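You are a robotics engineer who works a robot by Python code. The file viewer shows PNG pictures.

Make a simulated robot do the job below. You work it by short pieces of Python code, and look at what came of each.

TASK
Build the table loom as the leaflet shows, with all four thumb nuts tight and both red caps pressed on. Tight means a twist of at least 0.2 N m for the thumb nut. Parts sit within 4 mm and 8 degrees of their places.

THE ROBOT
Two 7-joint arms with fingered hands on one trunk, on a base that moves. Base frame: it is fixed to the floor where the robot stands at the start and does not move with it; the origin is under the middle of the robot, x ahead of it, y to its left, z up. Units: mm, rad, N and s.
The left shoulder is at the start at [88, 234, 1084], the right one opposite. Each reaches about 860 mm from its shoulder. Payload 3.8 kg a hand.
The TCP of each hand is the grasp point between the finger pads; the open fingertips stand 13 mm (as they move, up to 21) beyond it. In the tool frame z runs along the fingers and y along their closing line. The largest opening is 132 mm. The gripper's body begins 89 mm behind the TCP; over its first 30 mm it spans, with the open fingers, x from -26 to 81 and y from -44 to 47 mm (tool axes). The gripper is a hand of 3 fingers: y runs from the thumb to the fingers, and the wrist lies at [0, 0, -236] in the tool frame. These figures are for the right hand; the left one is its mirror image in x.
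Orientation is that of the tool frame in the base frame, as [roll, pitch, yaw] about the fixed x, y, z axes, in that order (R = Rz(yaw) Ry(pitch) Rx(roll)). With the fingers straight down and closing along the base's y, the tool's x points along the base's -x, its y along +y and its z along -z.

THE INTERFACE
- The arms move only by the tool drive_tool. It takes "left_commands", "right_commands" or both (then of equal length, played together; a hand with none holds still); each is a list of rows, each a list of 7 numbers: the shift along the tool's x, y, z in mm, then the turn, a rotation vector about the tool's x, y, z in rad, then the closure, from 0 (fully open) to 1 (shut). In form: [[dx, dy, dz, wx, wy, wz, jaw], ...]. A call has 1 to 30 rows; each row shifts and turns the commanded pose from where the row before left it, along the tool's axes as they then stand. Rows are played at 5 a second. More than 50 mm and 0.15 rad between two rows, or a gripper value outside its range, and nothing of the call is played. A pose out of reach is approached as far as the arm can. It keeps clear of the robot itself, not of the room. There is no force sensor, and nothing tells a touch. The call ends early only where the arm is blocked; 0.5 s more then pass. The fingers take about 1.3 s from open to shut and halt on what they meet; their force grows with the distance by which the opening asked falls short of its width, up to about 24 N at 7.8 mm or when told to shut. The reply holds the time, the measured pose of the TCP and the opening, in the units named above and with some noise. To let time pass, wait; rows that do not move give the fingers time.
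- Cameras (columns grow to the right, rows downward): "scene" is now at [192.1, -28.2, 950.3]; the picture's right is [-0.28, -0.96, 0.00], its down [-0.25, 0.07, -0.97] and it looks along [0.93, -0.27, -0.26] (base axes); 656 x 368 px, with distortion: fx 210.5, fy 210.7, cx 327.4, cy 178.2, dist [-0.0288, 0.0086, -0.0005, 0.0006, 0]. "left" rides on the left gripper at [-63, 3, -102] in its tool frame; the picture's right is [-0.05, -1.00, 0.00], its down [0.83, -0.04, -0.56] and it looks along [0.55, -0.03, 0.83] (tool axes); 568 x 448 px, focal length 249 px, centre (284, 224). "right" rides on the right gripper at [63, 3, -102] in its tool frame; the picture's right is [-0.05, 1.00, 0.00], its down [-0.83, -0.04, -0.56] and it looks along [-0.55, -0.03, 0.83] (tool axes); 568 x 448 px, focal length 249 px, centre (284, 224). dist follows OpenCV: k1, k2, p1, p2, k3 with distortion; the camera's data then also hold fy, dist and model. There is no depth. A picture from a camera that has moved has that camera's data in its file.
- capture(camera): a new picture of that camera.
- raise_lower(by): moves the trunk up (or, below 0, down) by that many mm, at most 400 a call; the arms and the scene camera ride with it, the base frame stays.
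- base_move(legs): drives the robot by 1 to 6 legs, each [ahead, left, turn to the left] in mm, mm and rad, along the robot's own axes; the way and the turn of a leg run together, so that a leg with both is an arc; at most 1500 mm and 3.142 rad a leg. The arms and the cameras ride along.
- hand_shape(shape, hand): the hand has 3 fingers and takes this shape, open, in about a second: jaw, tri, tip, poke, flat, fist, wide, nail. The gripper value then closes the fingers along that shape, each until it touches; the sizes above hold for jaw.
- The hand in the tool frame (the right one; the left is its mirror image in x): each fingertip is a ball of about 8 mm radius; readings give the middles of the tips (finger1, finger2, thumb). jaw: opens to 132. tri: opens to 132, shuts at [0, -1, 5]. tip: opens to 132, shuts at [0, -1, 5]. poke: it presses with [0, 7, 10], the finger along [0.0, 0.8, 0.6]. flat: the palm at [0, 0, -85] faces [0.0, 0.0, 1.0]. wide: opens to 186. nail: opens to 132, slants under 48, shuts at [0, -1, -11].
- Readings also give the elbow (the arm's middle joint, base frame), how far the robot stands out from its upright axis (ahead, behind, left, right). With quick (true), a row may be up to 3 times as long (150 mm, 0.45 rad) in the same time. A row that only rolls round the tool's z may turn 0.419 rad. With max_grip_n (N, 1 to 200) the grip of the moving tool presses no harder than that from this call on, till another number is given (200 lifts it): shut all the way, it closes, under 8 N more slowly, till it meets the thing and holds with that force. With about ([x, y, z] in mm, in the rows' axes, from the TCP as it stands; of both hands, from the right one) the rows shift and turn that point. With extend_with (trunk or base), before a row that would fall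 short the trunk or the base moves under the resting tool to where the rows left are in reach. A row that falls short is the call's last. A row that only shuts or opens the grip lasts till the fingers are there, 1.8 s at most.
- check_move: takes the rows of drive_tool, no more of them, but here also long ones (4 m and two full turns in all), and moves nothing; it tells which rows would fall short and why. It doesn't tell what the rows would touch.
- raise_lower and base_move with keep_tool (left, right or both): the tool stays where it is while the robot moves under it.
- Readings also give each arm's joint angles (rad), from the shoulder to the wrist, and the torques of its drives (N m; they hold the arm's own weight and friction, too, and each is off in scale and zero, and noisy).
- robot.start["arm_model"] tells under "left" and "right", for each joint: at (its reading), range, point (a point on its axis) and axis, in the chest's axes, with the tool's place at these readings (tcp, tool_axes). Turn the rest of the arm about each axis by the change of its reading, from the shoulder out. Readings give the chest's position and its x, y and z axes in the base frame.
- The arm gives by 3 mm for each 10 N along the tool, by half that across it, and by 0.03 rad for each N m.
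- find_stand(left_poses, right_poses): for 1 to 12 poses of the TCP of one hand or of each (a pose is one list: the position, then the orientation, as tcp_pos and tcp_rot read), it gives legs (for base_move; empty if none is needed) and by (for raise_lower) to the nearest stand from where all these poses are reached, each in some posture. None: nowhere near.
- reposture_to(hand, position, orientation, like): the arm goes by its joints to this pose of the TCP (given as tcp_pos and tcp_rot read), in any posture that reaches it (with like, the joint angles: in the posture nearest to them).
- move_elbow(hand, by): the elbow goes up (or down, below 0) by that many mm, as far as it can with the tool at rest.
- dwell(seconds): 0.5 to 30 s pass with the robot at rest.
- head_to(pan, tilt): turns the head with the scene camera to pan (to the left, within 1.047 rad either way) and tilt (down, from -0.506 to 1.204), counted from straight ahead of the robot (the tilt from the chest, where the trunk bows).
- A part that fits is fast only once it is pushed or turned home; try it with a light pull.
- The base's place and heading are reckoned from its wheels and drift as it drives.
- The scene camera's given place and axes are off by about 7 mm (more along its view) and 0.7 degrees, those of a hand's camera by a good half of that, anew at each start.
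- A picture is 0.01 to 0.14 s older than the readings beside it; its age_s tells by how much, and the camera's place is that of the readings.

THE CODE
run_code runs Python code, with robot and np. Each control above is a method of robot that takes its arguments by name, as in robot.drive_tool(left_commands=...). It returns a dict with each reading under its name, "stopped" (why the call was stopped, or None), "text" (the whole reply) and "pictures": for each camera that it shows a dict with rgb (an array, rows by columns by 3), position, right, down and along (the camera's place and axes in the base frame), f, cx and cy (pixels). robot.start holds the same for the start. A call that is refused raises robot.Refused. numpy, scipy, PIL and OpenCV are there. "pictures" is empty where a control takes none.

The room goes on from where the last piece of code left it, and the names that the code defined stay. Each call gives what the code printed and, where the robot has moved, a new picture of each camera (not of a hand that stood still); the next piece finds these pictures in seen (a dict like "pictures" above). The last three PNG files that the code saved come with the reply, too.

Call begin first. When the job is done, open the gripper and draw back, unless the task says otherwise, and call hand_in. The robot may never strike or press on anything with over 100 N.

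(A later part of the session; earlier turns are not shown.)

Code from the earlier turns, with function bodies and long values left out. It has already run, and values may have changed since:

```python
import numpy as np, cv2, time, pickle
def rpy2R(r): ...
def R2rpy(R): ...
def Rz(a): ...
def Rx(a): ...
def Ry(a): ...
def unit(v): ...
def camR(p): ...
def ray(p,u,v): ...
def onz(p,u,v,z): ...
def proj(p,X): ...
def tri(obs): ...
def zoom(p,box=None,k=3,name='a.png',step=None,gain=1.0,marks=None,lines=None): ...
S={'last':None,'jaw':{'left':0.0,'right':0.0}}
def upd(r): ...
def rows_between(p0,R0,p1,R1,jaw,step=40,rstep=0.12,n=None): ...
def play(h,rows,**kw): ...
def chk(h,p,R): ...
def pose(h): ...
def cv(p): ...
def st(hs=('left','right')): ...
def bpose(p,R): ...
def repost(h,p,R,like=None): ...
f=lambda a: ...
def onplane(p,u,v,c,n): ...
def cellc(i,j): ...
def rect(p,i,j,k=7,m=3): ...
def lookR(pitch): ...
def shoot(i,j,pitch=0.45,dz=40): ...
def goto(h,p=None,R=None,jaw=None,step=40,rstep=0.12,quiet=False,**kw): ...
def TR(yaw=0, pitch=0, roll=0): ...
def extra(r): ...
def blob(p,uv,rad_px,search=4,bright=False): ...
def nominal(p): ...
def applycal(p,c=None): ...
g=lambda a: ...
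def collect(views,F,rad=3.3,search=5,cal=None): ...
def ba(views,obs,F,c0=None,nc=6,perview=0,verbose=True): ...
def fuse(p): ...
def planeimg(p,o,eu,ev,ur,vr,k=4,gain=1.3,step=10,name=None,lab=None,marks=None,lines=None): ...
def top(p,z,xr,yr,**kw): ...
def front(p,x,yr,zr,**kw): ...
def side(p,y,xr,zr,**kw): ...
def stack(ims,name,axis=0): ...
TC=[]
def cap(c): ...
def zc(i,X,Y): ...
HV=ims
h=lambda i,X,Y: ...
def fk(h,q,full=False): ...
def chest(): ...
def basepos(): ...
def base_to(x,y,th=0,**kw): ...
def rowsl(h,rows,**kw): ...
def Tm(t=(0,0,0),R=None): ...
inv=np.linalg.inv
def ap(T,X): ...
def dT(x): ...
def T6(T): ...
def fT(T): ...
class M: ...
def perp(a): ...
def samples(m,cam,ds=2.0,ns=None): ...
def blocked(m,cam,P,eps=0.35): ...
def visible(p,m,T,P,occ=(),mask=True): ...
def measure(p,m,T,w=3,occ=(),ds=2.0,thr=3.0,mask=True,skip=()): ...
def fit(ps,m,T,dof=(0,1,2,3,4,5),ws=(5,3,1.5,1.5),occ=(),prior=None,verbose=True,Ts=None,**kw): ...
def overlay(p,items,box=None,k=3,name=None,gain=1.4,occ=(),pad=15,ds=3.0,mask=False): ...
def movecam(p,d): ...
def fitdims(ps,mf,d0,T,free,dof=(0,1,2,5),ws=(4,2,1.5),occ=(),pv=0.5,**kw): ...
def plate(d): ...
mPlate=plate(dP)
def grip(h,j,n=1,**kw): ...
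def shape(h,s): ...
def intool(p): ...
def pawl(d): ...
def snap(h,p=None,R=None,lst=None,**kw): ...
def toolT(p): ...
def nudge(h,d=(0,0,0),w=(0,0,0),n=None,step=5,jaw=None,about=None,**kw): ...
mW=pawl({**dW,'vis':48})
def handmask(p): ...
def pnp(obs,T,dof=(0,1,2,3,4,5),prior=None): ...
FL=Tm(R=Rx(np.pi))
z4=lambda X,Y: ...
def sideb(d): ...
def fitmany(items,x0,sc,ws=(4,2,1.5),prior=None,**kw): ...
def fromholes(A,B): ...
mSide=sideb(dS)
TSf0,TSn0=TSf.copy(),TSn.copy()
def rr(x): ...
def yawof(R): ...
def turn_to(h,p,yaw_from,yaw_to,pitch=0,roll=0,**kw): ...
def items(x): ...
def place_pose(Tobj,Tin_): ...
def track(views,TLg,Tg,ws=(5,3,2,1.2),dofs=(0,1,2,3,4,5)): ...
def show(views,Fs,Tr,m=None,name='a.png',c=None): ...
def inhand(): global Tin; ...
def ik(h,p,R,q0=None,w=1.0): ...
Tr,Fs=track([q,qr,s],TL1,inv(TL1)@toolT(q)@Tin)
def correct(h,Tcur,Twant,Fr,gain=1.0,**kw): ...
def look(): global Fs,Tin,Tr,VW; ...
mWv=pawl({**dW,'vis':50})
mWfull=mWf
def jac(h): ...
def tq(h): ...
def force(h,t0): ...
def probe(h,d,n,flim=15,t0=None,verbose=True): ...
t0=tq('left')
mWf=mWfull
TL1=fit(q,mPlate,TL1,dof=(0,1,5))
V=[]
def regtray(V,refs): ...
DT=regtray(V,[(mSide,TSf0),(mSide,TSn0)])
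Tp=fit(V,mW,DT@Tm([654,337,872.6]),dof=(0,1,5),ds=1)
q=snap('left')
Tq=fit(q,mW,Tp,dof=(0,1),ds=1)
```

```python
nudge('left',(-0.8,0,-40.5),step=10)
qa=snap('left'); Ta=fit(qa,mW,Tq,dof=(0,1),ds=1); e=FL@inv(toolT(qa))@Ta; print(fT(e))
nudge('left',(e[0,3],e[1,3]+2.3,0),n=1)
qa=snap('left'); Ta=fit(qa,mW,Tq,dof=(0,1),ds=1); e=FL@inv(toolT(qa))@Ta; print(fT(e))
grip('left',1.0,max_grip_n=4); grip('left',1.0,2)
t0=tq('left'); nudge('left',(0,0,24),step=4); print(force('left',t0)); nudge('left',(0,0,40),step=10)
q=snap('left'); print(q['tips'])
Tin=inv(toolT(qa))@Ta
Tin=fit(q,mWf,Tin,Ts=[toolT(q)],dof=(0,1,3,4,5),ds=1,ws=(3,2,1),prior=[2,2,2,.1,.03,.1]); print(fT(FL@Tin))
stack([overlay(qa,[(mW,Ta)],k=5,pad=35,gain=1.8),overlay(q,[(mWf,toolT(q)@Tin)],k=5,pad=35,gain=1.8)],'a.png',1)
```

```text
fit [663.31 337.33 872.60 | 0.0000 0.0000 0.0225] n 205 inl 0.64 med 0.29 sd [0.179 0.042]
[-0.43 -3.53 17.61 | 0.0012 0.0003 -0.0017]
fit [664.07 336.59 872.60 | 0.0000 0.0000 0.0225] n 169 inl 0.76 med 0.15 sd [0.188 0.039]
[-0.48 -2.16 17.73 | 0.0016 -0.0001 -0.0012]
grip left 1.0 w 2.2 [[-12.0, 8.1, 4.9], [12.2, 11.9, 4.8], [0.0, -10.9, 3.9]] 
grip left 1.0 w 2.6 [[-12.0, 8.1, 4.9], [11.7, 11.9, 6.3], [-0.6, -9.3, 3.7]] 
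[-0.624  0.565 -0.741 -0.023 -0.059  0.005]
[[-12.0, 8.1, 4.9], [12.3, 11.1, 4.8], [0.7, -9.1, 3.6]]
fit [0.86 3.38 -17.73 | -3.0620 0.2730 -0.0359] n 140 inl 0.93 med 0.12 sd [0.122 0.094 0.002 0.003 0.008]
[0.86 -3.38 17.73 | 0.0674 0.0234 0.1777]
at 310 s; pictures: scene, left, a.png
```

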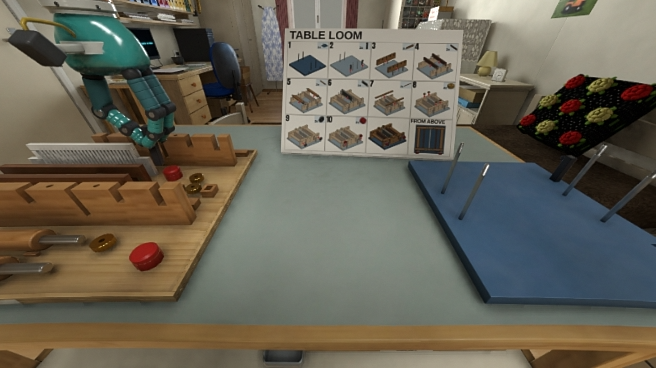

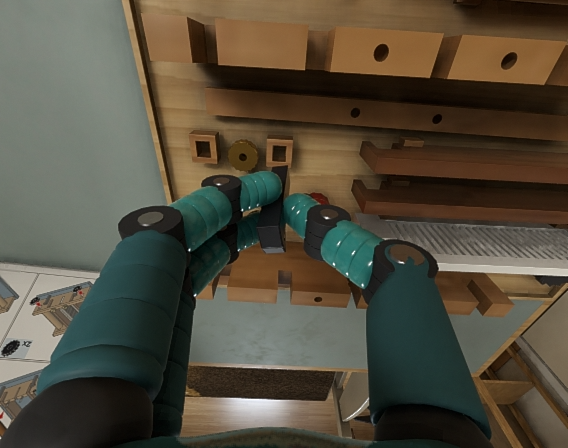

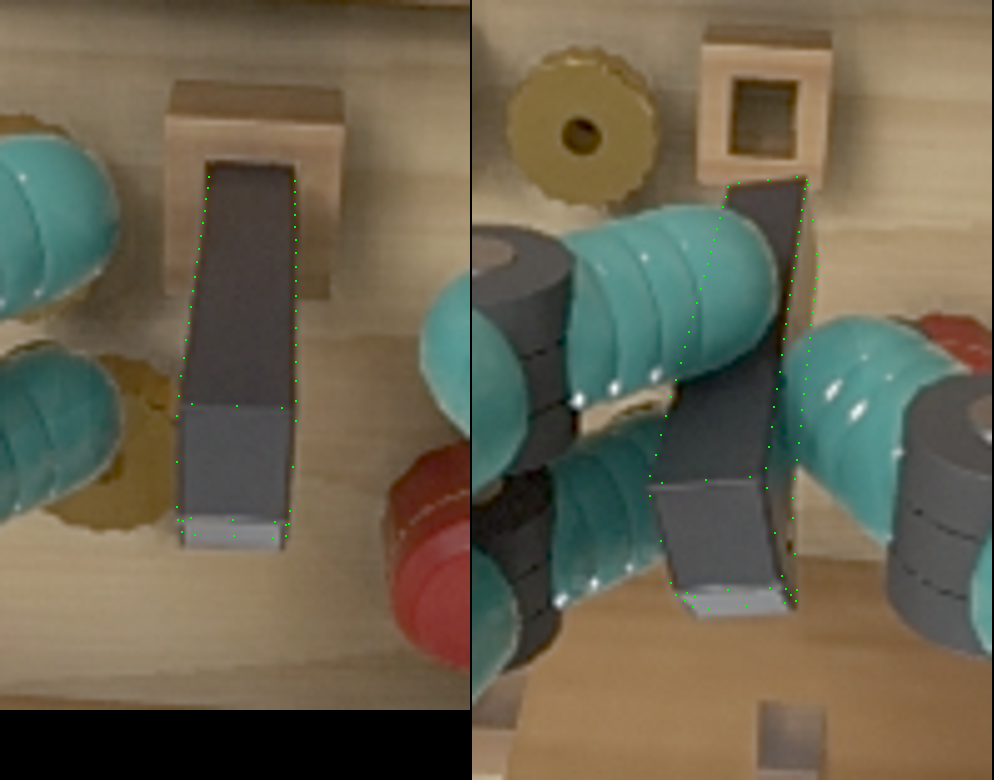

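```python
def inhand(dof=(0,1,3,4,5)):
    global Tin
    q=snap('left'); Tin=fit(q,mWf,Tin,Ts=[toolT(q)],dof=dof,ds=1,ws=(4,2,1),prior=[2,2,2,.1,.03,.1],verbose=False); print('inhand',fT(FL@Tin),q['tips']); return q
goto('left',[620,250,1000],quiet=True,step=25)
turn_to('left',[600,200,1020],np.pi,0.3); q=inhand()
goto('right',[470,-260,1100],TR(np.pi/2,0,0.4),quiet=True)
base_to(125,-400)
q=snap('left',[600,-300,1010],TR(0,0.1)); 
def regplate(q,T,rng=14):
    best=None
    for dx in np.arange(-rng,rng+1,7):
        for dy in np.arange(-rng,rng+1,7):
            Tt=Tm([dx,dy,0])@T; e=measure(q,mPlate,Tt,4,ds=6); sc=e['w'].sum()
            if best is None or sc>best[0]: best=(sc,Tt)
    return fit(q,mPlate,best[1],dof=(0,1,5),ws=(6,4,2,1.5))
TL1=regplate(q,Tm([620,-256,817.4],Rz(-0.021))); q=inhand()
overlay(q,[(mPlate,TL1),(mWf,toolT(q)@Tin)],k=2,name='a.png');
```

```text
inhand [1.67 -3.75 17.68 | 0.0765 0.0350 0.1851] [[-12.0, 8.1, 4.9], [12.3, 11.1, 4.8], [0.7, -9.1, 3.6]]
base (array([ 126.422, -393.158]), -0.0050000000000000044) 
fit [622.61 -260.73 817.40 | 0.0000 0.0000 -0.0270] n 696 inl 0.81 med 0.11 sd [0.037 0.058 0.   ]
inhand [1.62 -3.87 17.67 | 0.0788 0.0344 0.1741] [[-12.0, 8.1, 4.9], [12.3, 11.1, 4.8], [0.7, -9.1, 3.6]]
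at 325 s; pictures: scene, right, left, a.png
```

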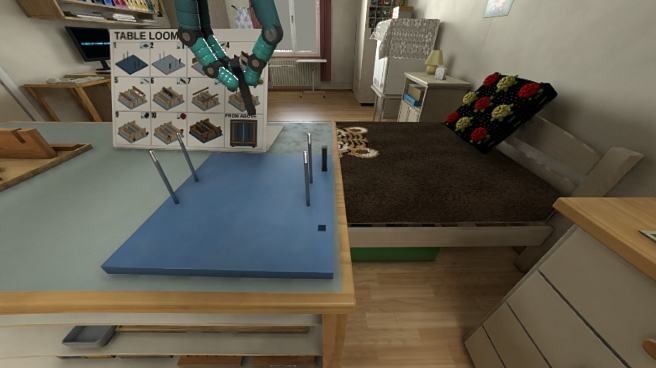

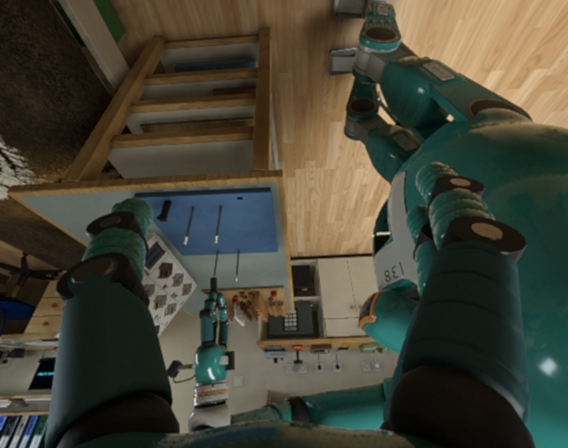

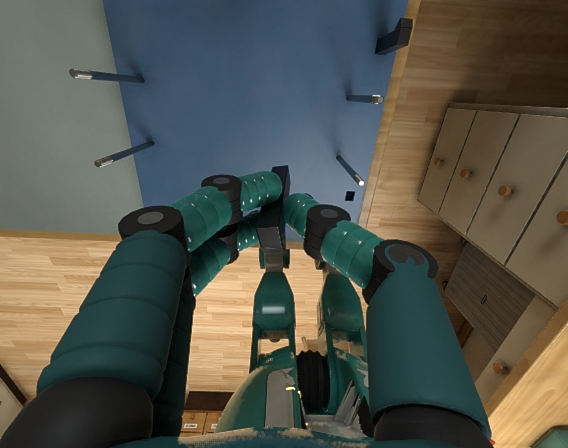

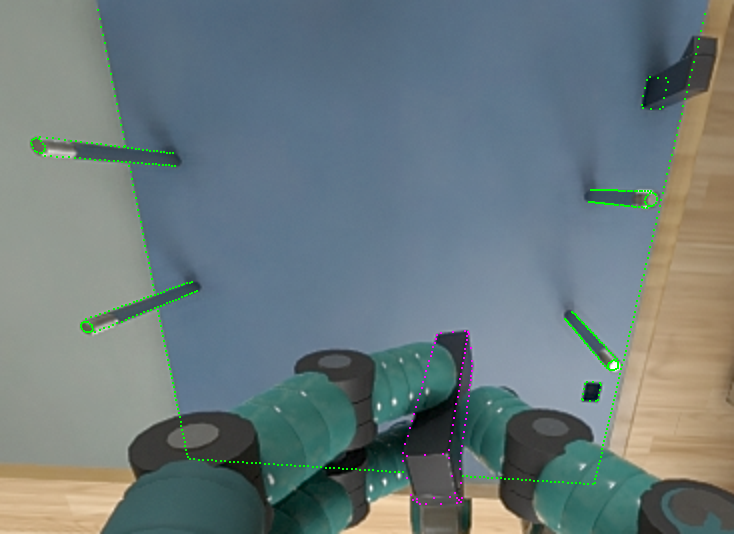

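```python
s=cap('scene'); print('desk corner',tri([(s,554,199),(HV[0],612/1.5,143/1.5)]))
Thole=TL1@Tm([-80,-134,0],Rz(np.pi))
p,R=place_pose(Thole@Tm([0,0,65+125]),Tin); goto('left',p,R,step=25)
p,R=place_pose(Thole@Tm([0,0,65+12]),Tin); goto('left',p,R,step=20)
goto('right',[540,-600,960],TR(np.pi/2,0,0.8),step=30,quiet=True)
goto('right',[540,-540,865],TR(np.pi/2,0,0.9),step=25)
upd(robot.head_to(pan=0,tilt=0.75))
q=inhand(); Tr=inv(TL1)@toolT(q)@Tin; st(); look()
```

```text
desk corner (array([ 690.142, -929.376,  748.926]), [array([-0.6, -2.9]), array([0.8, 1.4])])
goto left [ 537.8 -394.5  986.9] err [-1.6  0.7 -2.5] [-0.001  0.    -0.008] w 2.8
goto left [ 539.3 -395.1  876.3] err [-0.1  0.1 -0.1] [0.002 0.003 0.003] w 2.8
goto right [ 542.1 -541.   867.9] err [ 2.1 -1.   2.9] [ 0.003 -0.001 -0.   ] w 132.1
inhand [2.50 -3.77 17.64 | 0.0814 0.0532 0.2006] [[-12.0, 8.1, 4.9], [12.3, 11.1, 4.8], [0.7, -9.1, 3.6]]
left [ 540.3 -393.1  876.9] x [-0.98   0.195  0.044] z [-0.028  0.084 -0.996] w 2.8 jaw q [1.539, 0.475, -1.408, 1.569, -1.655, 1.499, -0.36] elb [ 471. -130. 1163.]
right [ 542. -541.  868.] x [ 0.    -0.62  -0.785] z [-0.     0.785 -0.62 ] w 132.1 jaw q [0.513, 0.859, -0.412, 1.726, 1.731, -1.25, -2.684] elb [ 274. -856.  991.]
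t 334.6 base [ 126.5 -392.8] -0.005 trunk [-482.0, -1.0] chest [ 107. -393. 1183.]
  plate [623.44 -260.57 817.20 | -0.0004 -0.0023 -0.0273]
  plate [623.22 -261.04 817.95 | 0.0012 0.0015 -0.0264]
  plate [621.43 -261.17 817.28 | -0.0065 -0.0036 -0.0319]
fit [-80.84 -131.97 75.89 | 0.0117 -0.0081 -3.1149] n 443 inl 0.88 med 0.18 sd [0.171 0.101 0.191 0.002 0.004 0.009]
foot [ -80.353 -132.306   10.894] tcp [ 540.093 -393.278  876.486]
at 335 s; pictures: scene, right, left, a.png
```

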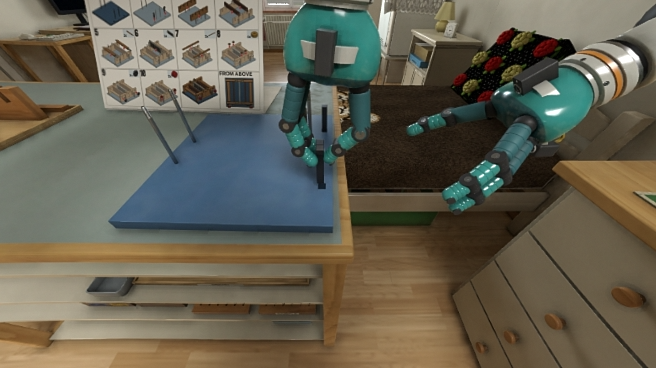

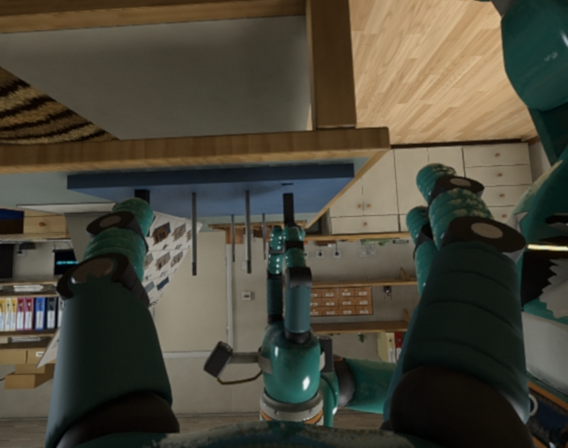

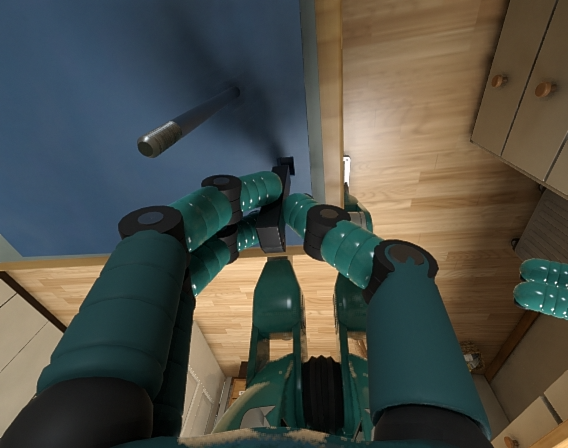

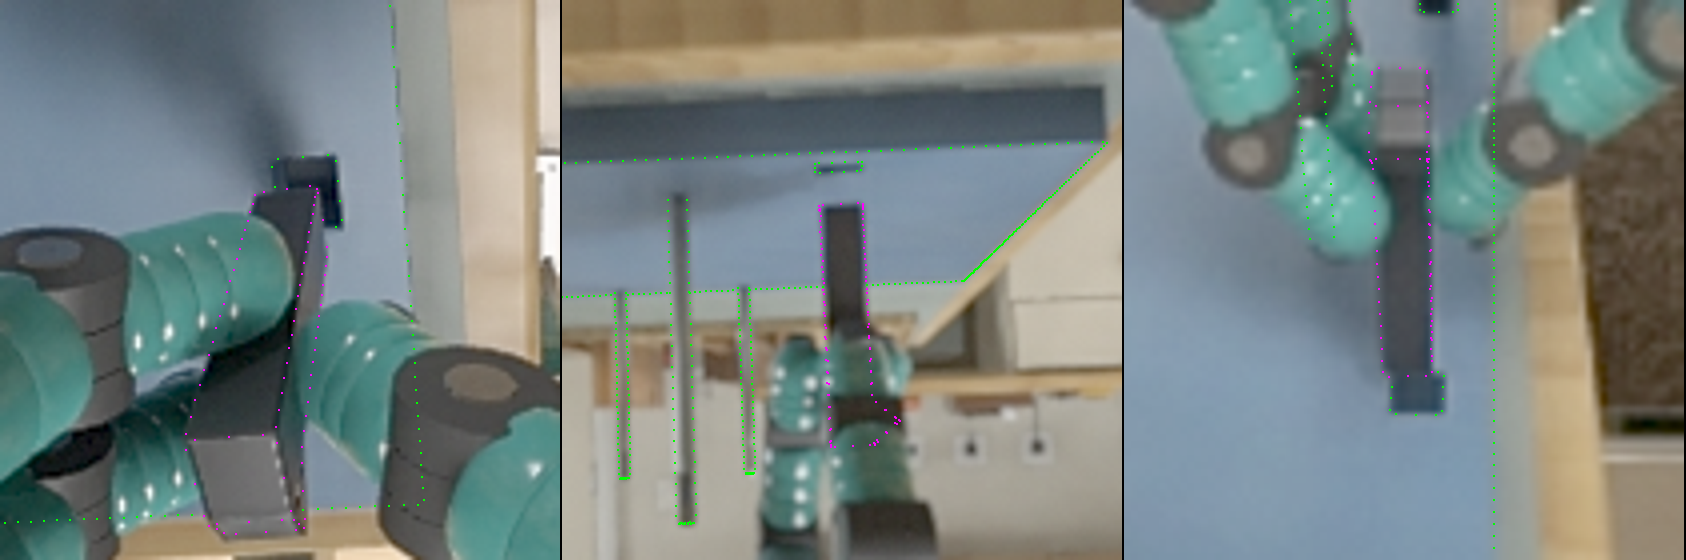

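```python
for i in range(2):
    Tw=Tm([-80,-134,65+3],Rz(np.pi)); correct('left',Tr,Tw,TL1); Tr=Tw; look(); print(fT(inv(Tw)@Tr))
```

```text
plate [623.16 -260.94 815.92 | -0.0019 -0.0027 -0.0262]
  plate [623.19 -261.03 817.97 | 0.0012 0.0014 -0.0259]
  plate [621.38 -261.27 817.28 | -0.0058 -0.0030 -0.0310]
fit [-79.68 -134.84 68.30 | -0.0030 -0.0043 3.1416] n 447 inl 0.81 med 0.17 sd [0.169 0.097 0.203 0.002 0.004 0.01 ]
foot [ -79.559 -134.664    3.303] tcp [ 540.916 -396.504  867.861]
[-0.32 0.84 0.30 | -0.0027 0.0019 -0.0000]
  plate [622.11 -261.16 817.49 | -0.0005 -0.0034 -0.0244]
  plate [623.16 -261.07 817.97 | 0.0010 0.0013 -0.0259]
  plate [621.32 -261.29 817.36 | -0.0066 -0.0033 -0.0315]
fit [-80.27 -133.33 68.20 | 0.0131 -0.0015 -3.1371] n 439 inl 0.83 med 0.20 sd [0.272 0.103 0.232 0.002 0.005 0.008]
foot [ -79.727 -133.394    3.199] tcp [ 539.998 -395.3    868.121]
[0.27 -0.67 0.20 | 0.0009 0.0083 0.0045]
at 338 s; pictures: scene, left, a.png
```

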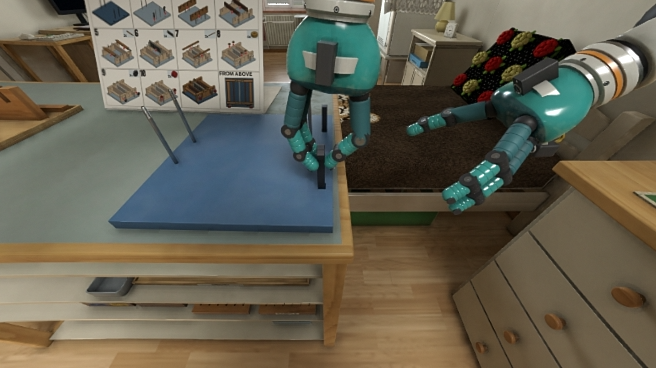

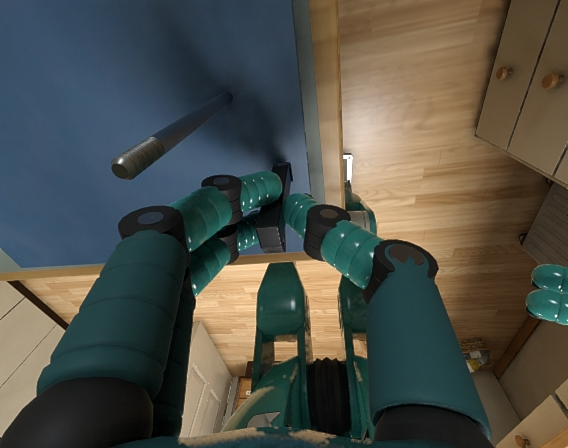

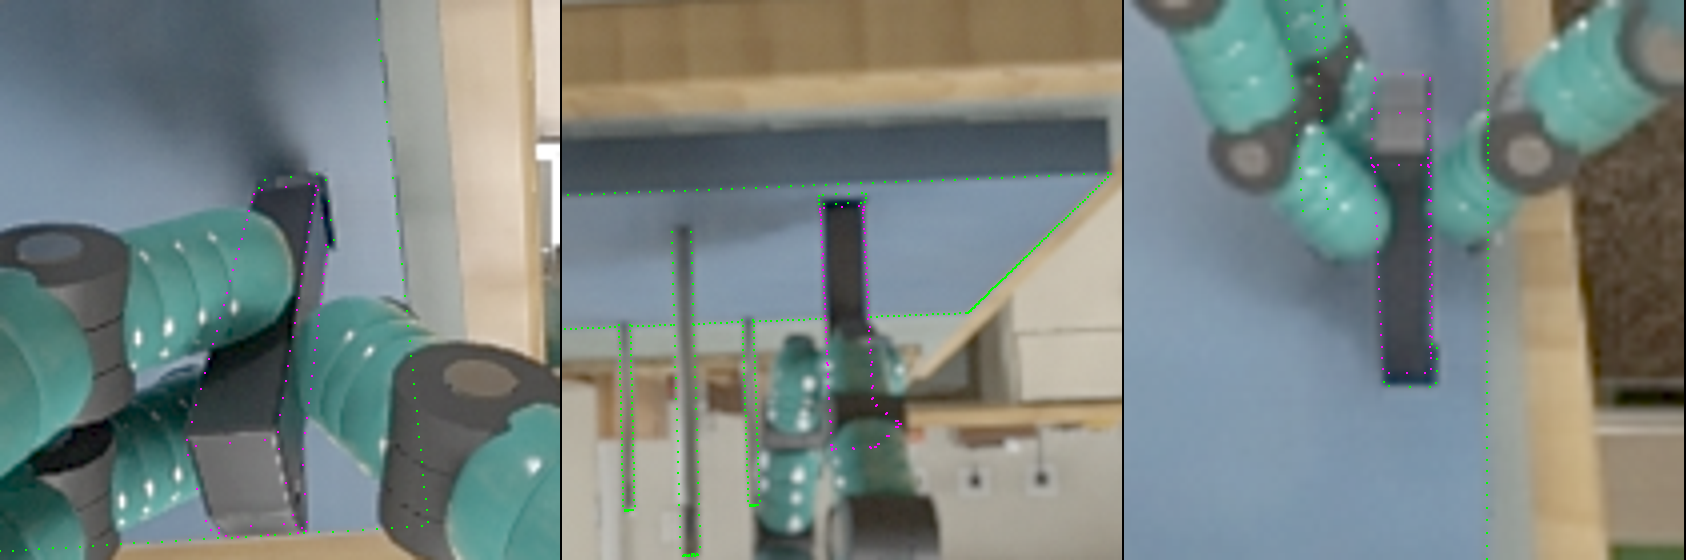

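```python
nudge('left',(-0.1,-0.35,-1.5),n=2)
probe('left',(0,0,-1.5),4,flim=3); Tr=Tm([0,-.5,-7.5])@Tr; look()
```

```text
0 [-0.4 -0.9 -1.7] F [0.  0.3 0.8] M [-0.02  0.01  0.04]
1 [ 1.9 -1.2 -2.2] F [ 0.3  0.3 -0.2] M [-0.02  0.02  0.02]
2 [ 0.5 -0.3 -3.1] F [ 0.1  0.4 -0.1] M [-0.04  0.03  0.03]
3 [-0.6 -2.4 -4.8] F [ 0.3  0.2 -0.1] M [-0.02  0.03  0.02]
  plate [622.24 -261.89 817.78 | -0.0022 -0.0018 -0.0285]
  plate [623.12 -261.03 817.93 | 0.0010 0.0014 -0.0258]
  plate [621.30 -261.31 817.38 | -0.0062 -0.0032 -0.0311]
fit [-78.51 -134.91 62.08 | -0.0428 0.0123 -3.1345] n 399 inl 0.83 med 0.18 sd [0.178 0.1   0.181 0.002 0.004 0.009]
foot [ -80.281 -134.406   -2.889] tcp [ 539.736 -396.911  861.666]
at 341 s; pictures: scene, left, a.png
```

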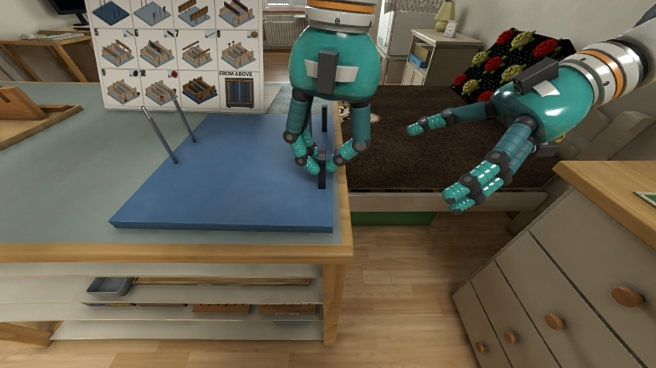

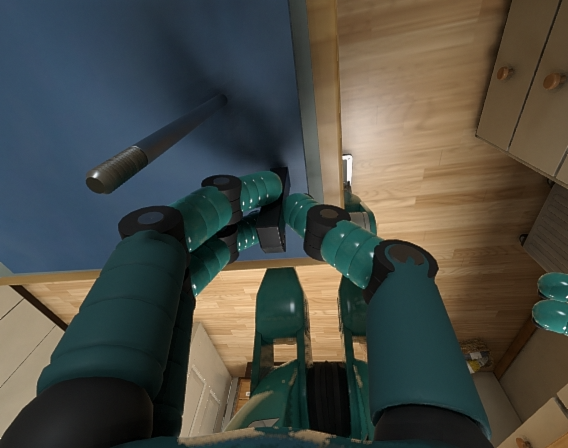

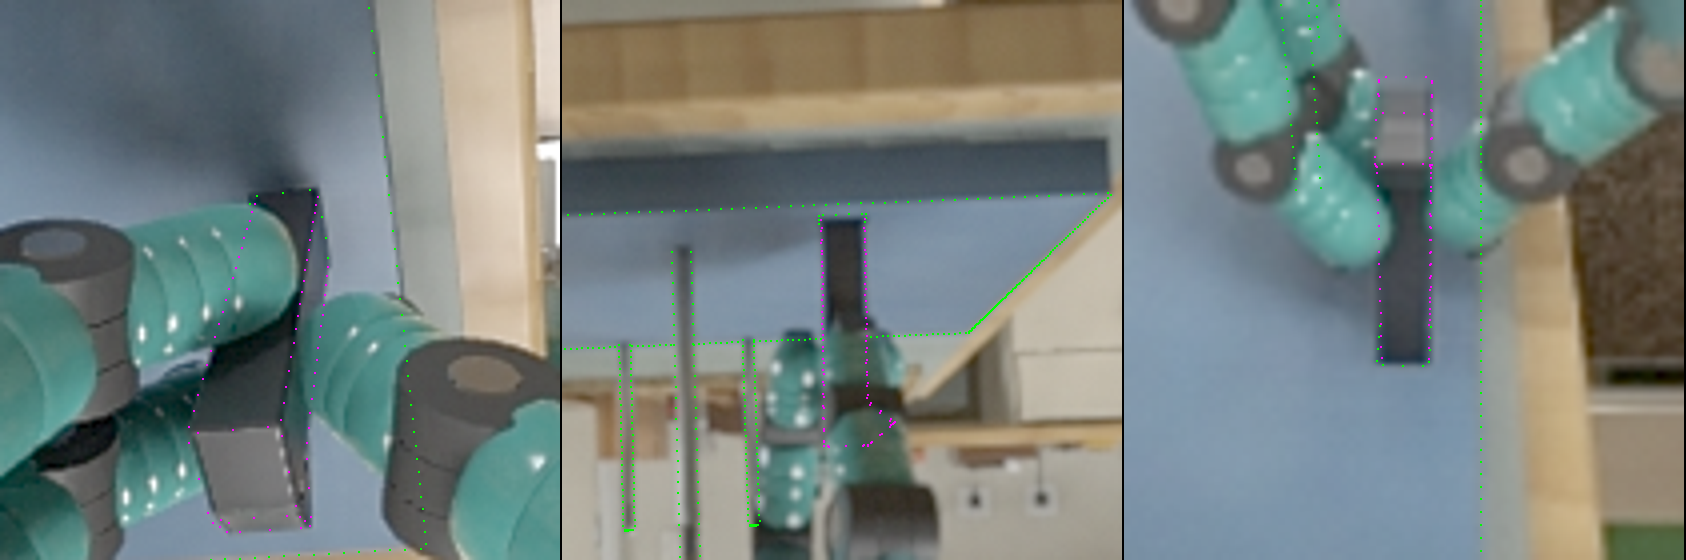

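```python
nudge('left',(0,0.5,-1),n=1)
probe('left',(0,0,-1.5),7,flim=3)
grip('left',0.78)
Tr=Tm([-80,-134,52],Rz(np.pi)); mWf=mWv; look(); mWf=mWfull
```

```text
0 [-1.1  0.2 -1.2] F [-0.4  0.7  1.3] M [-0.1  -0.02  0.04]
1 [-0.4  0.3 -3. ] F [0.  0.6 1. ] M [-0.1  -0.01  0.01]
2 [-0.2  0.9 -4.1] F [-0.2  0.8  1.8] M [-0.11 -0.    0.02]
3 [ 0.1  0.5 -5.6] F [0.1 0.8 0.8] M [-0.11  0.01  0.02]
4 [-0.7 -0.2 -6.7] F [-0.5  0.6  2.9] M [-0.1  -0.02  0.01]
5 [ 0.  -0.4 -7.5] F [-0.6  0.6  5.4] M [-0.11 -0.01  0.01]
grip left 0.78 w 28.5 [[-12.4, 21.7, 5.1], [12.4, 24.2, 6.2], [0.3, -22.7, 3.9]] 
  plate [623.18 -261.03 817.40 | 0.0009 -0.0019 -0.0299]
  plate [623.25 -260.99 817.98 | 0.0015 0.0016 -0.0261]
  plate [621.55 -261.04 817.18 | -0.0065 -0.0039 -0.0320]
fit [-79.77 -133.93 52.18 | 0.0008 0.0020 -3.1279] n 457 inl 0.88 med 0.15 sd [0.156 0.102 0.23  0.004 0.006 0.008]
foot [ -79.741 -133.846  -12.819] tcp [ 540.265 -395.097  849.911]
at 346 s; pictures: scene, left, a.png
```

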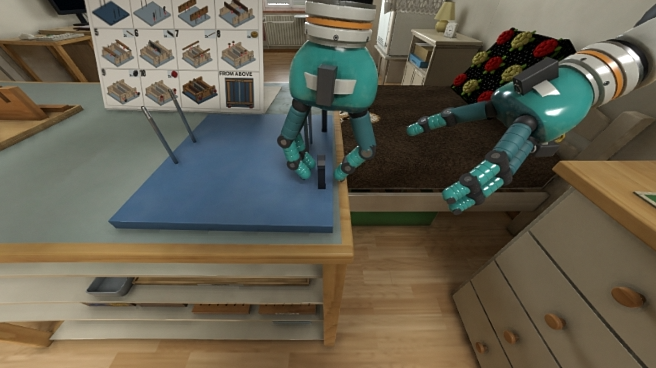

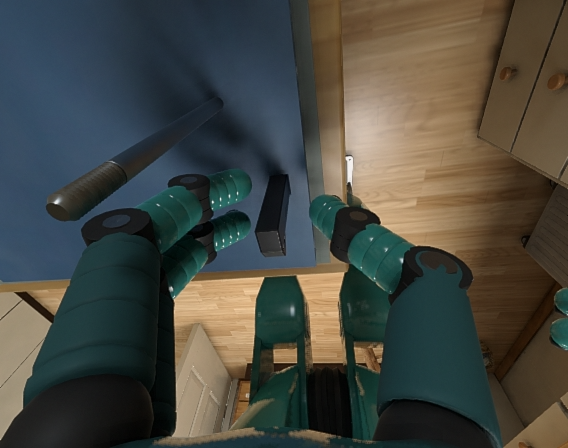

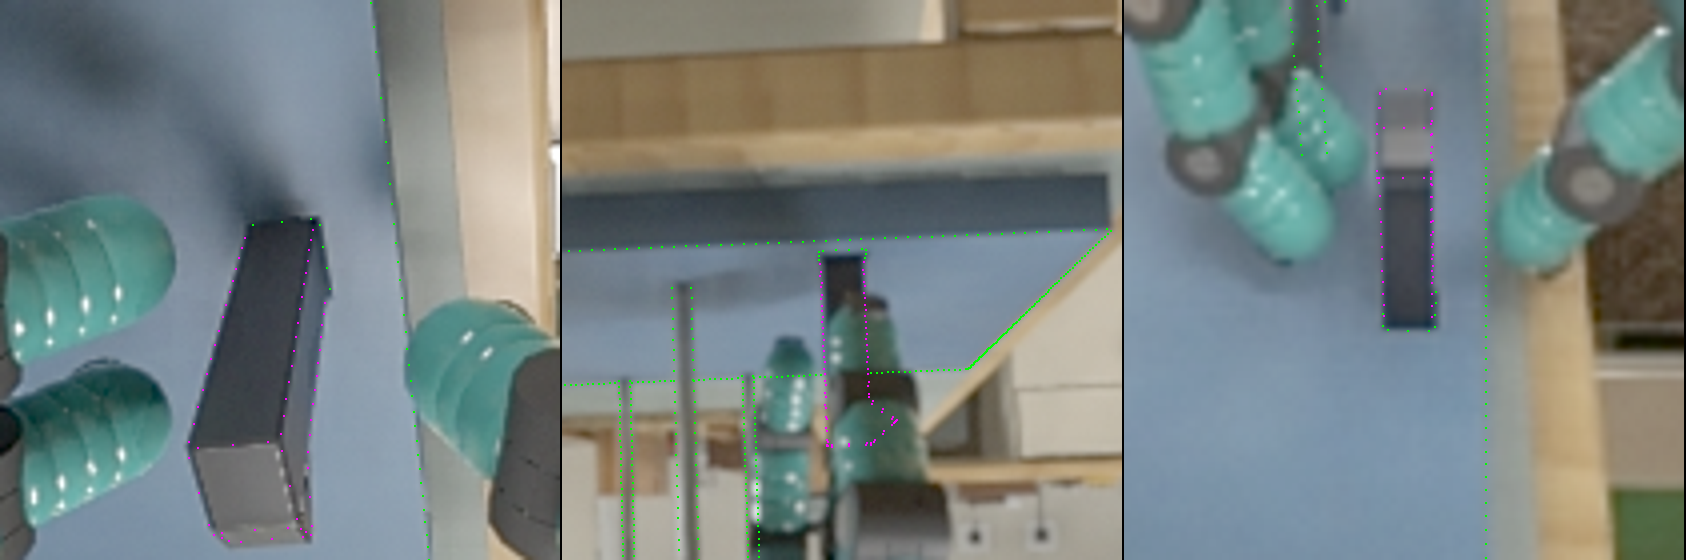

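```python
nudge('left',(0,0,45),step=10)
grip('left',0.6,max_grip_n=200)
top_=ap(Fs[0],[-80,-134,52.2]); th=np.array(S['last']['left_fingertips'][2]); R=TR(0)
goto('left',top_+[0,0,8+8]-R@th,R,step=15)
nudge('left',(0,0,-3),n=2)
probe('left',(0,0,-1.5),12,flim=18); print(S['last']['left_fingertips'])
nudge('left',(0,0,30),step=8)
mWf=mWv; look(); mWf=mWfull
```

```text
grip left 0.6 w 50.6 [[-11.5, 33.1, 6.4], [11.9, 34.1, 6.8], [-0.2, -34.3, 5.3]] 
goto left [ 539.2 -355.9  893.3] err [0.3 2.4 2.7] [ 0.004 -0.004  0.005] w 50.9
0 [ 0.6  0.7 -1.1] F [0.  0.1 0.4] M [-0.01 -0.02  0.02]
1 [ 0.8  0.9 -3.5] F [-0.3  0.4  1.4] M [-0.02 -0.03 -0.02]
2 [ 1.4  0.2 -4.6] F [0.2 0.  0.3] M [ 0.01 -0.03  0.02]
3 [-0.5 -0.5 -5.9] F [ 0.3 -0.9  2.8] M [ 0.11 -0.03  0.  ]
4 [-0.6 -0.7 -6.3] F [ 0.4 -0.3  4.8] M [ 0.   -0.04  0.02]
5 [ 0.6 -0.3 -6.3] F [-0.5 -1.3  9.7] M [ 0.06 -0.02  0.01]
6 [ 0.7 -0.6 -6.7] F [-1.1 -1.6 12.9] M [ 0.05 -0.04 -0.01]
7 [-0.1 -2.  -7.5] F [-1.2 -1.1 15. ] M [-0.   -0.02  0.  ]
8 [ 0.  -2.  -7.7] F [-1.  -1.9 17.4] M [0.07 0.02 0.  ]
9 [ 0.  -2.4 -7.5] F [-1.6 -2.2 20.8] M [ 0.07 -0.   -0.01]
[[-11.5, 33.1, 6.4], [11.9, 34.1, 6.8], [-0.3, -36.8, 3.3]]
  plate [623.72 -261.40 819.63 | -0.0187 -0.0038 -0.0257]
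  plate [623.32 -260.38 818.02 | 0.0014 0.0016 -0.0269]
  plate [621.54 -261.12 817.13 | -0.0057 -0.0031 -0.0308]
fit [-80.05 -133.32 52.04 | 0.0032 0.0270 -3.1190] n 595 inl 0.75 med 0.24 sd [0.161 0.119 0.205 0.005 0.006 0.011]
foot [ -79.928 -132.19   -12.955] tcp [ 540.701 -357.08   903.689]
at 357 s; pictures: scene, left, a.png
```

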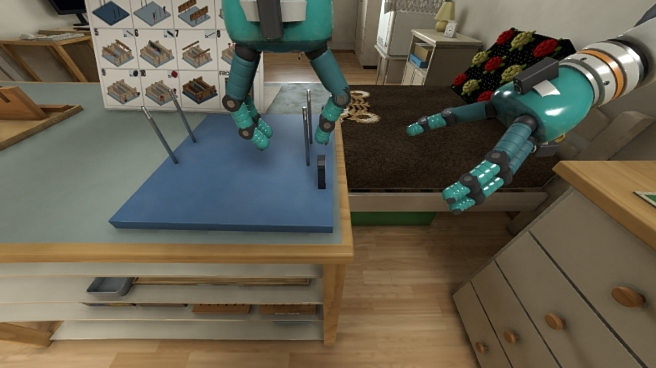

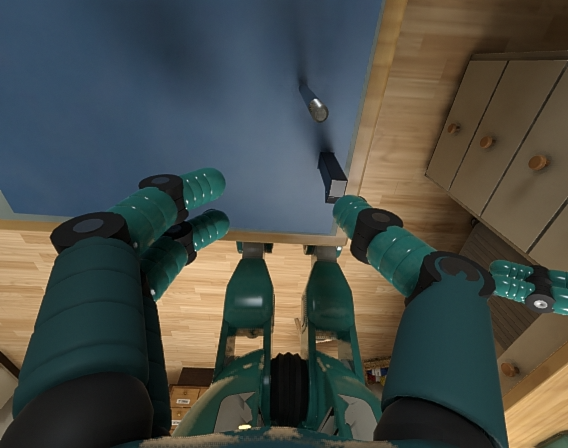

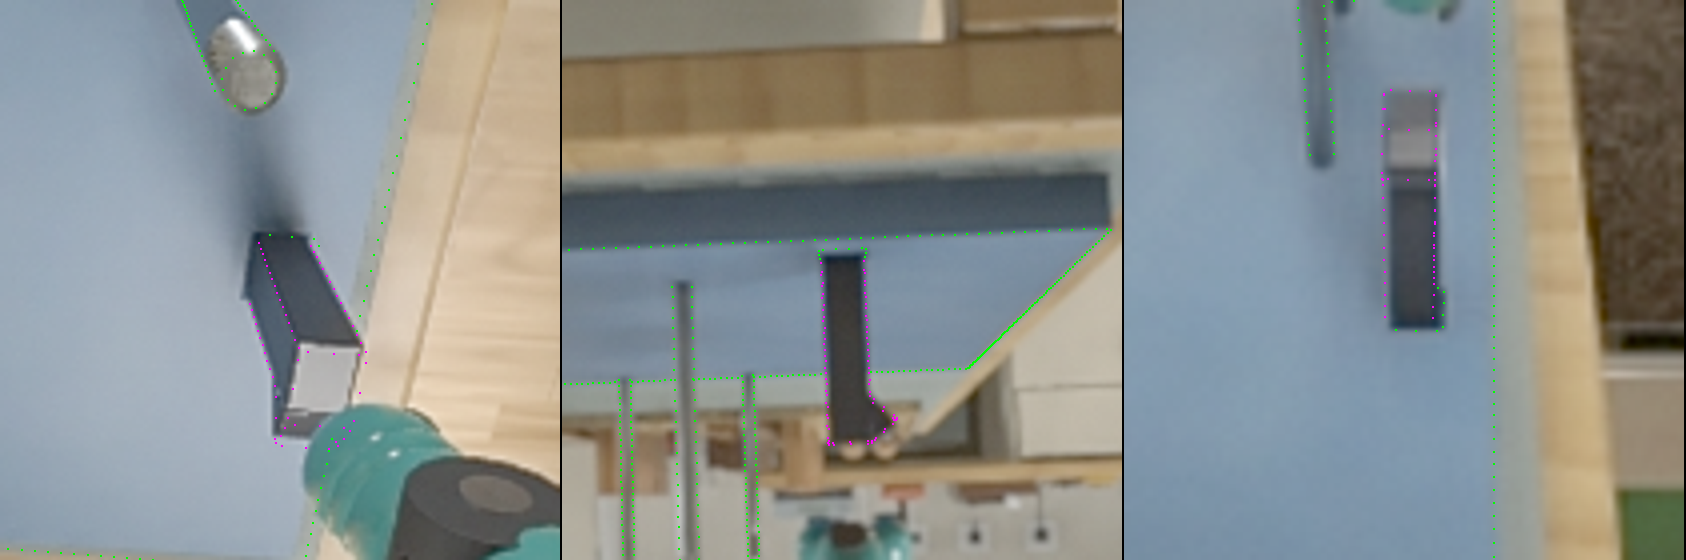

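```python
nudge('left',(0,0,90),step=25)
goto('right',[480,-660,1080],TR(np.pi/2,0,0.4),quiet=True,step=30)
goto('left',[600,-230,1030],TR(np.pi/2),quiet=True,step=30)
t1=lambda X,Y:(TC[1],*g((X,Y))); t2=lambda X,Y:(TC[2],*g((X,Y))); t3=lambda X,Y:(TC[3],*f((X,Y))); t0_=lambda X,Y:(TC[0],*f((X,Y)))
for nm,o in dict(hedTopFarL=[t1(316,447),t2(268,115)],hedTopNearR=[t1(829,478),t2(792,152),t3(453,110)],hedTabL=[t1(283,458),t2(240,165)],hedTabR=[t2(797,183),t3(499,136),t0_(562,408)],
  cbFarL=[t1(258,534),t2(216,239)],cbFarR=[t2(818,256),t3(515,195),t0_(573,454)],cbNearL=[t1(256,617),t2(215,323)],cbNearR=[t2(818,340),t3(514,261),t0_(571,502)],cbNearBotR=[t3(519,304),t2(765,391)],
  w1=[t1(293,373),t2(254,102)],w2=[t1(321,739),t2(285,475)],rol1L=[t1(244,863),t2(207,603)],rol2L=[t1(241,955),t2(206,693)],rol1R=[t3(532,481),t0_(582,655)],rol2R=[t3(532,551),t0_(581,709)],
  cap1=[t3(577,182),t0_(617,429),(TC[5],*g((256,473)))],cap2=[t3(711,525),t0_(718,690),(TC[5],*g((450,957)))]).items(): print(nm,*tri(o))
```

```text
hedTopFarL [715.538 632.861 876.225] [array([-0.3,  0. ]), array([0.3, 0. ])]
hedTopNearR [713.853 435.606 875.047] [array([-0.4,  0.3]), array([0. , 0.1]), array([ 0.2, -0.5])]
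hedTabL [715.35  653.164 845.496] [array([-0.3,  0. ]), array([0.3, 0. ])]
hedTabR [720.943 417.239 845.483] [array([-0.2,  0.1]), array([ 0.5, -0.3]), array([-0.3,  0.2])]
cbFarL [682.543 661.082 848.265] [array([-0.,  0.]), array([0., 0.])]
cbFarR [688.879 407.842 847.574] [array([0. , 0.4]), array([-0.1, -0.3]), array([-0. , -0.1])]
cbNearL [647.708 660.095 848.581] [array([ 0.1, -0. ]), array([-0.1,  0. ])]
cbNearR [653.994 407.092 847.523] [array([-0.7, -0.4]), array([-0.2, -0.3]), array([0.6, 0.5])]
cbNearBotR [643.085 406.995 805.701] [array([ 0. , -0.1]), array([-0. ,  0.1])]
w1 [758.133 656.195 822.873] [array([-0.,  0.]), array([0.1, 0. ])]
w2 [589.565 635.718 821.619] [array([-0.1,  0. ]), array([ 0.1, -0. ])]
rol1L [529.459 669.389 819.247] [array([-0.3,  0.1]), array([ 0.4, -0.1])]
rol2L [488.641 667.427 822.444] [array([ 0., -0.]), array([-0.,  0.])]
rol1R [535.826 394.004 822.531] [array([-0.1,  0. ]), array([ 0.1, -0. ])]
rol2R [495.096 392.784 823.073] [array([-0.5,  0.2]), array([ 0.3, -0.1])]
cap1 [708.285 374.761 826.817] [array([0.1, 0. ]), array([-0.1,  0.2]), array([ 0. , -0.3])]
cap2 [514.112 289.321 825.966] [array([-0.1,  0.4]), array([ 0.3, -0.5]), array([-0.4,  0.3])]
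at 365 s; pictures: scene, right, left
```

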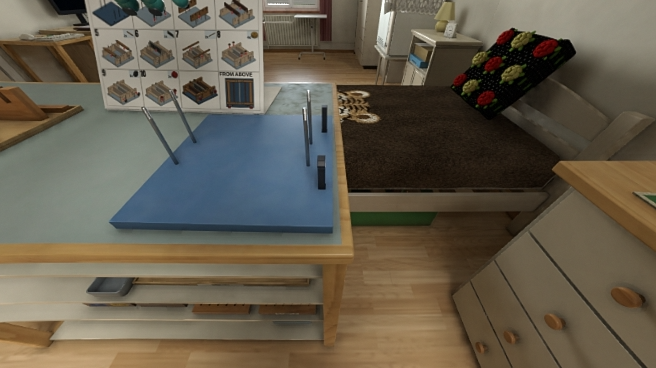

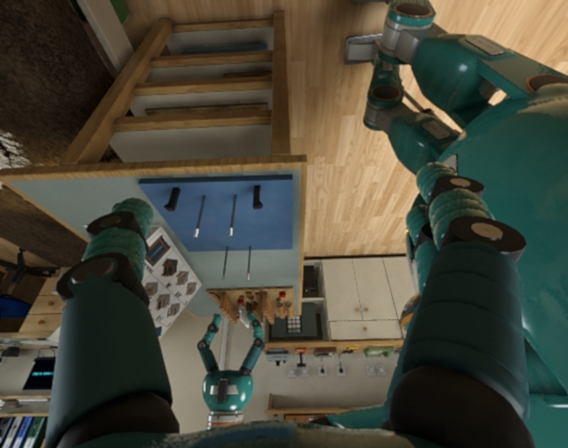

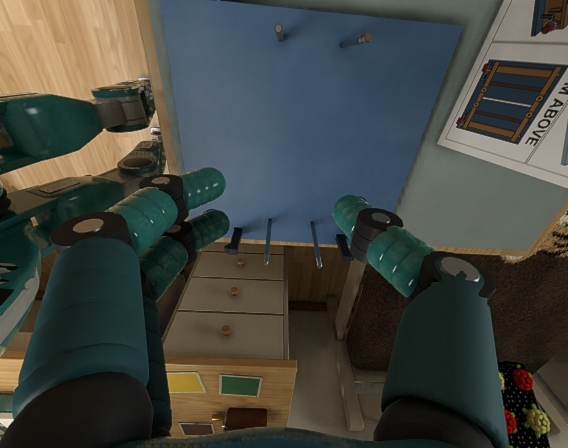

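```python
lib16=r'''
def crossb(d):
    L,t,H=d['L'],d['t'],d['H']; a,b,nd=d['nx']-d['nw'],d['nx']+d['nw'],d['nd']; m=M()
    prof=[(-L,0),(-L,-H),(-b,-H),(-b,-H+nd),(-a,-H+nd),(-a,-H),(a,-H),(a,-H+nd),(b,-H+nd),(b,-H),(L,-H),(L,0)]
    m.addbox((-L,-t,-H+nd),(L,t,0)); m.addbox((-a,-t,-H),(a,t,0)); m.addbox((b,-t,-H),(L,t,0)); m.addbox((-L,-t,-H),(-b,t,0))
    for s in(-1,1): m.poly([(x,s*t,z) for x,z in prof],'s')
    for x,z in prof: m.line((x,-t,z),(x,t,z),'e')
    return m
def heddle(d):
    L,l,t,H,h=d['L'],d['l'],d['t'],d['H'],d['h']; m=M()
    prof=[(-l,0),(-l,-h),(-L,-h),(-L,-H),(L,-H),(L,-h),(l,-h),(l,0)]
    m.addbox((-l,-t,-H),(l,t,0)); m.addbox((-L,-t,-H),(L,t,-h))
    for s in(-1,1): m.poly([(x,s*t,z) for x,z in prof],'s')
    for x,z in prof: m.line((x,-t,z),(x,t,z),'e')
    return m
def roller(d):
    # origin: middle of the wooden part; the long axle toward -x
    m=M(); L=d['L']; m.addcyl((-L,0,0),(L,0,0),d['R'],'w'); m.addcyl((L,0,0),(d['a1'],0,0),d['r'],'s'); m.addcyl((-d['a2'],0,0),(-L,0,0),d['r'],'l')
    m.circle((L,0,0),(1,0,0),d['R'],'c'); m.circle((-L,0,0),(1,0,0),d['R'],'c'); m.circle((d['a1'],0,0),(1,0,0),d['r']-.4,'e'); m.circle((-d['a2'],0,0),(1,0,0),d['r']-.4,'e')
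    return m
def rail(d):
    m=M(); m.addbox((-d['L'],-d['t'],-d['H']),(d['L'],d['t'],0),True)
    for s in(-1,1): m.circle((s*32,0,0),(0,0,1),3.4,'h')
    return m
def disc(d):
    m=M(); m.addcyl((0,0,-d['H']),(0,0,0),d['R'],'w'); m.circle((0,0,0),(0,0,1),d['R']-d.get('ch',0),'t'); m.circle((0,0,-d['H']),(0,0,1),d['R'],'b')
    if d.get('r'): m.circle((0,0,0),(0,0,1),d['r'],'h')
    return m
'''
open('lib16.py','w').write(lib16); exec(lib16)
Y=np.pi/2+0.025
dC=dict(L=126.6,t=6,H=42.5,nx=110,nw=9.4,nd=18); TCf0=Tm([679.8,534.3,848],Rz(Y)); TCn0=Tm([645,533.5,848],Rz(Y))
dH=dict(L=118,l=98.7,t=4,H=70,h=30); TH0=Tm([714.5,534.5,875.5],Rz(Y))
dR=dict(L=100,R=14,r=6,a1=121,a2=153); TR10=Tm([532.3,546.5,822.5],Rz(Y)); TR20=Tm([491.5,545.5,822.5],Rz(Y))
oc=[(mSide,TSf0),(mSide,TSn0)]
vs=[TC[i] for i in (0,1,2,3,4,6,11,12)]
dC,TCn0,_=fitdims(vs,crossb,dC,TCn0,list(dC),ws=(2.5,1.5),pv=0.1,ds=3,occ=oc+[(crossb(dC),TCf0),(heddle(dH),TH0)])
TCf0=fit(vs,crossb(dC),TCf0,dof=(0,1,2,5),ws=(2.5,1.5),ds=3,occ=oc+[(crossb(dC),TCn0),(heddle(dH),TH0)])
dH,TH0,_=fitdims(vs,heddle,dH,TH0,list(dH),ws=(2.5,1.5),pv=0.1,ds=3,occ=oc+[(crossb(dC),TCf0),(crossb(dC),TCn0)])
dR,TR10,_=fitdims(vs,roller,dR,TR10,list(dR),ws=(4,2.5,1.5),pv=0.1,ds=3,occ=oc+[(roller(dR),TR20)])
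TR20=fit(vs,roller(dR),TR20,dof=(0,1,2,5),ws=(3,1.5),ds=3,occ=oc+[(roller(dR),TR10)])
its=[(crossb(dC),TCn0),(crossb(dC),TCf0),(heddle(dH),TH0),(roller(dR),TR10),(roller(dR),TR20)]
stack([overlay(TC[2],its,k=3.3,occ=oc,gain=1.7),overlay(TC[3],its,k=3.3,occ=oc,gain=1.7)],'a.png',1)
```

```text
{'L': 126.52, 't': 6.0, 'H': 43.23, 'nx': 109.9, 'nw': 9.66, 'nd': 19.53} [644.64 533.09 849.21 | 0.0000 0.0000 1.5924] med 0.11
fit [679.49 533.81 849.37 | 0.0000 0.0000 1.5926] n 1733 inl 0.89 med 0.16 sd [0.083 0.038 0.101 0.   ]
{'L': 117.6, 'l': 97.73, 't': 4.05, 'H': 70.71, 'h': 30.03} [713.68 534.77 877.03 | 0.0000 0.0000 1.5933] med 0.15
{'L': 101.5, 'R': 14.29, 'r': 4.83, 'a1': 124.36, 'a2': 152.22} [532.39 545.01 820.08 | 0.0000 0.0000 1.5934] med 0.18
fit [490.22 544.42 819.59 | 0.0000 0.0000 1.5931] n 1199 inl 0.77 med 0.25 sd [0.131 0.061 0.176 0.001]
at 365 s; pictures: a.png
```

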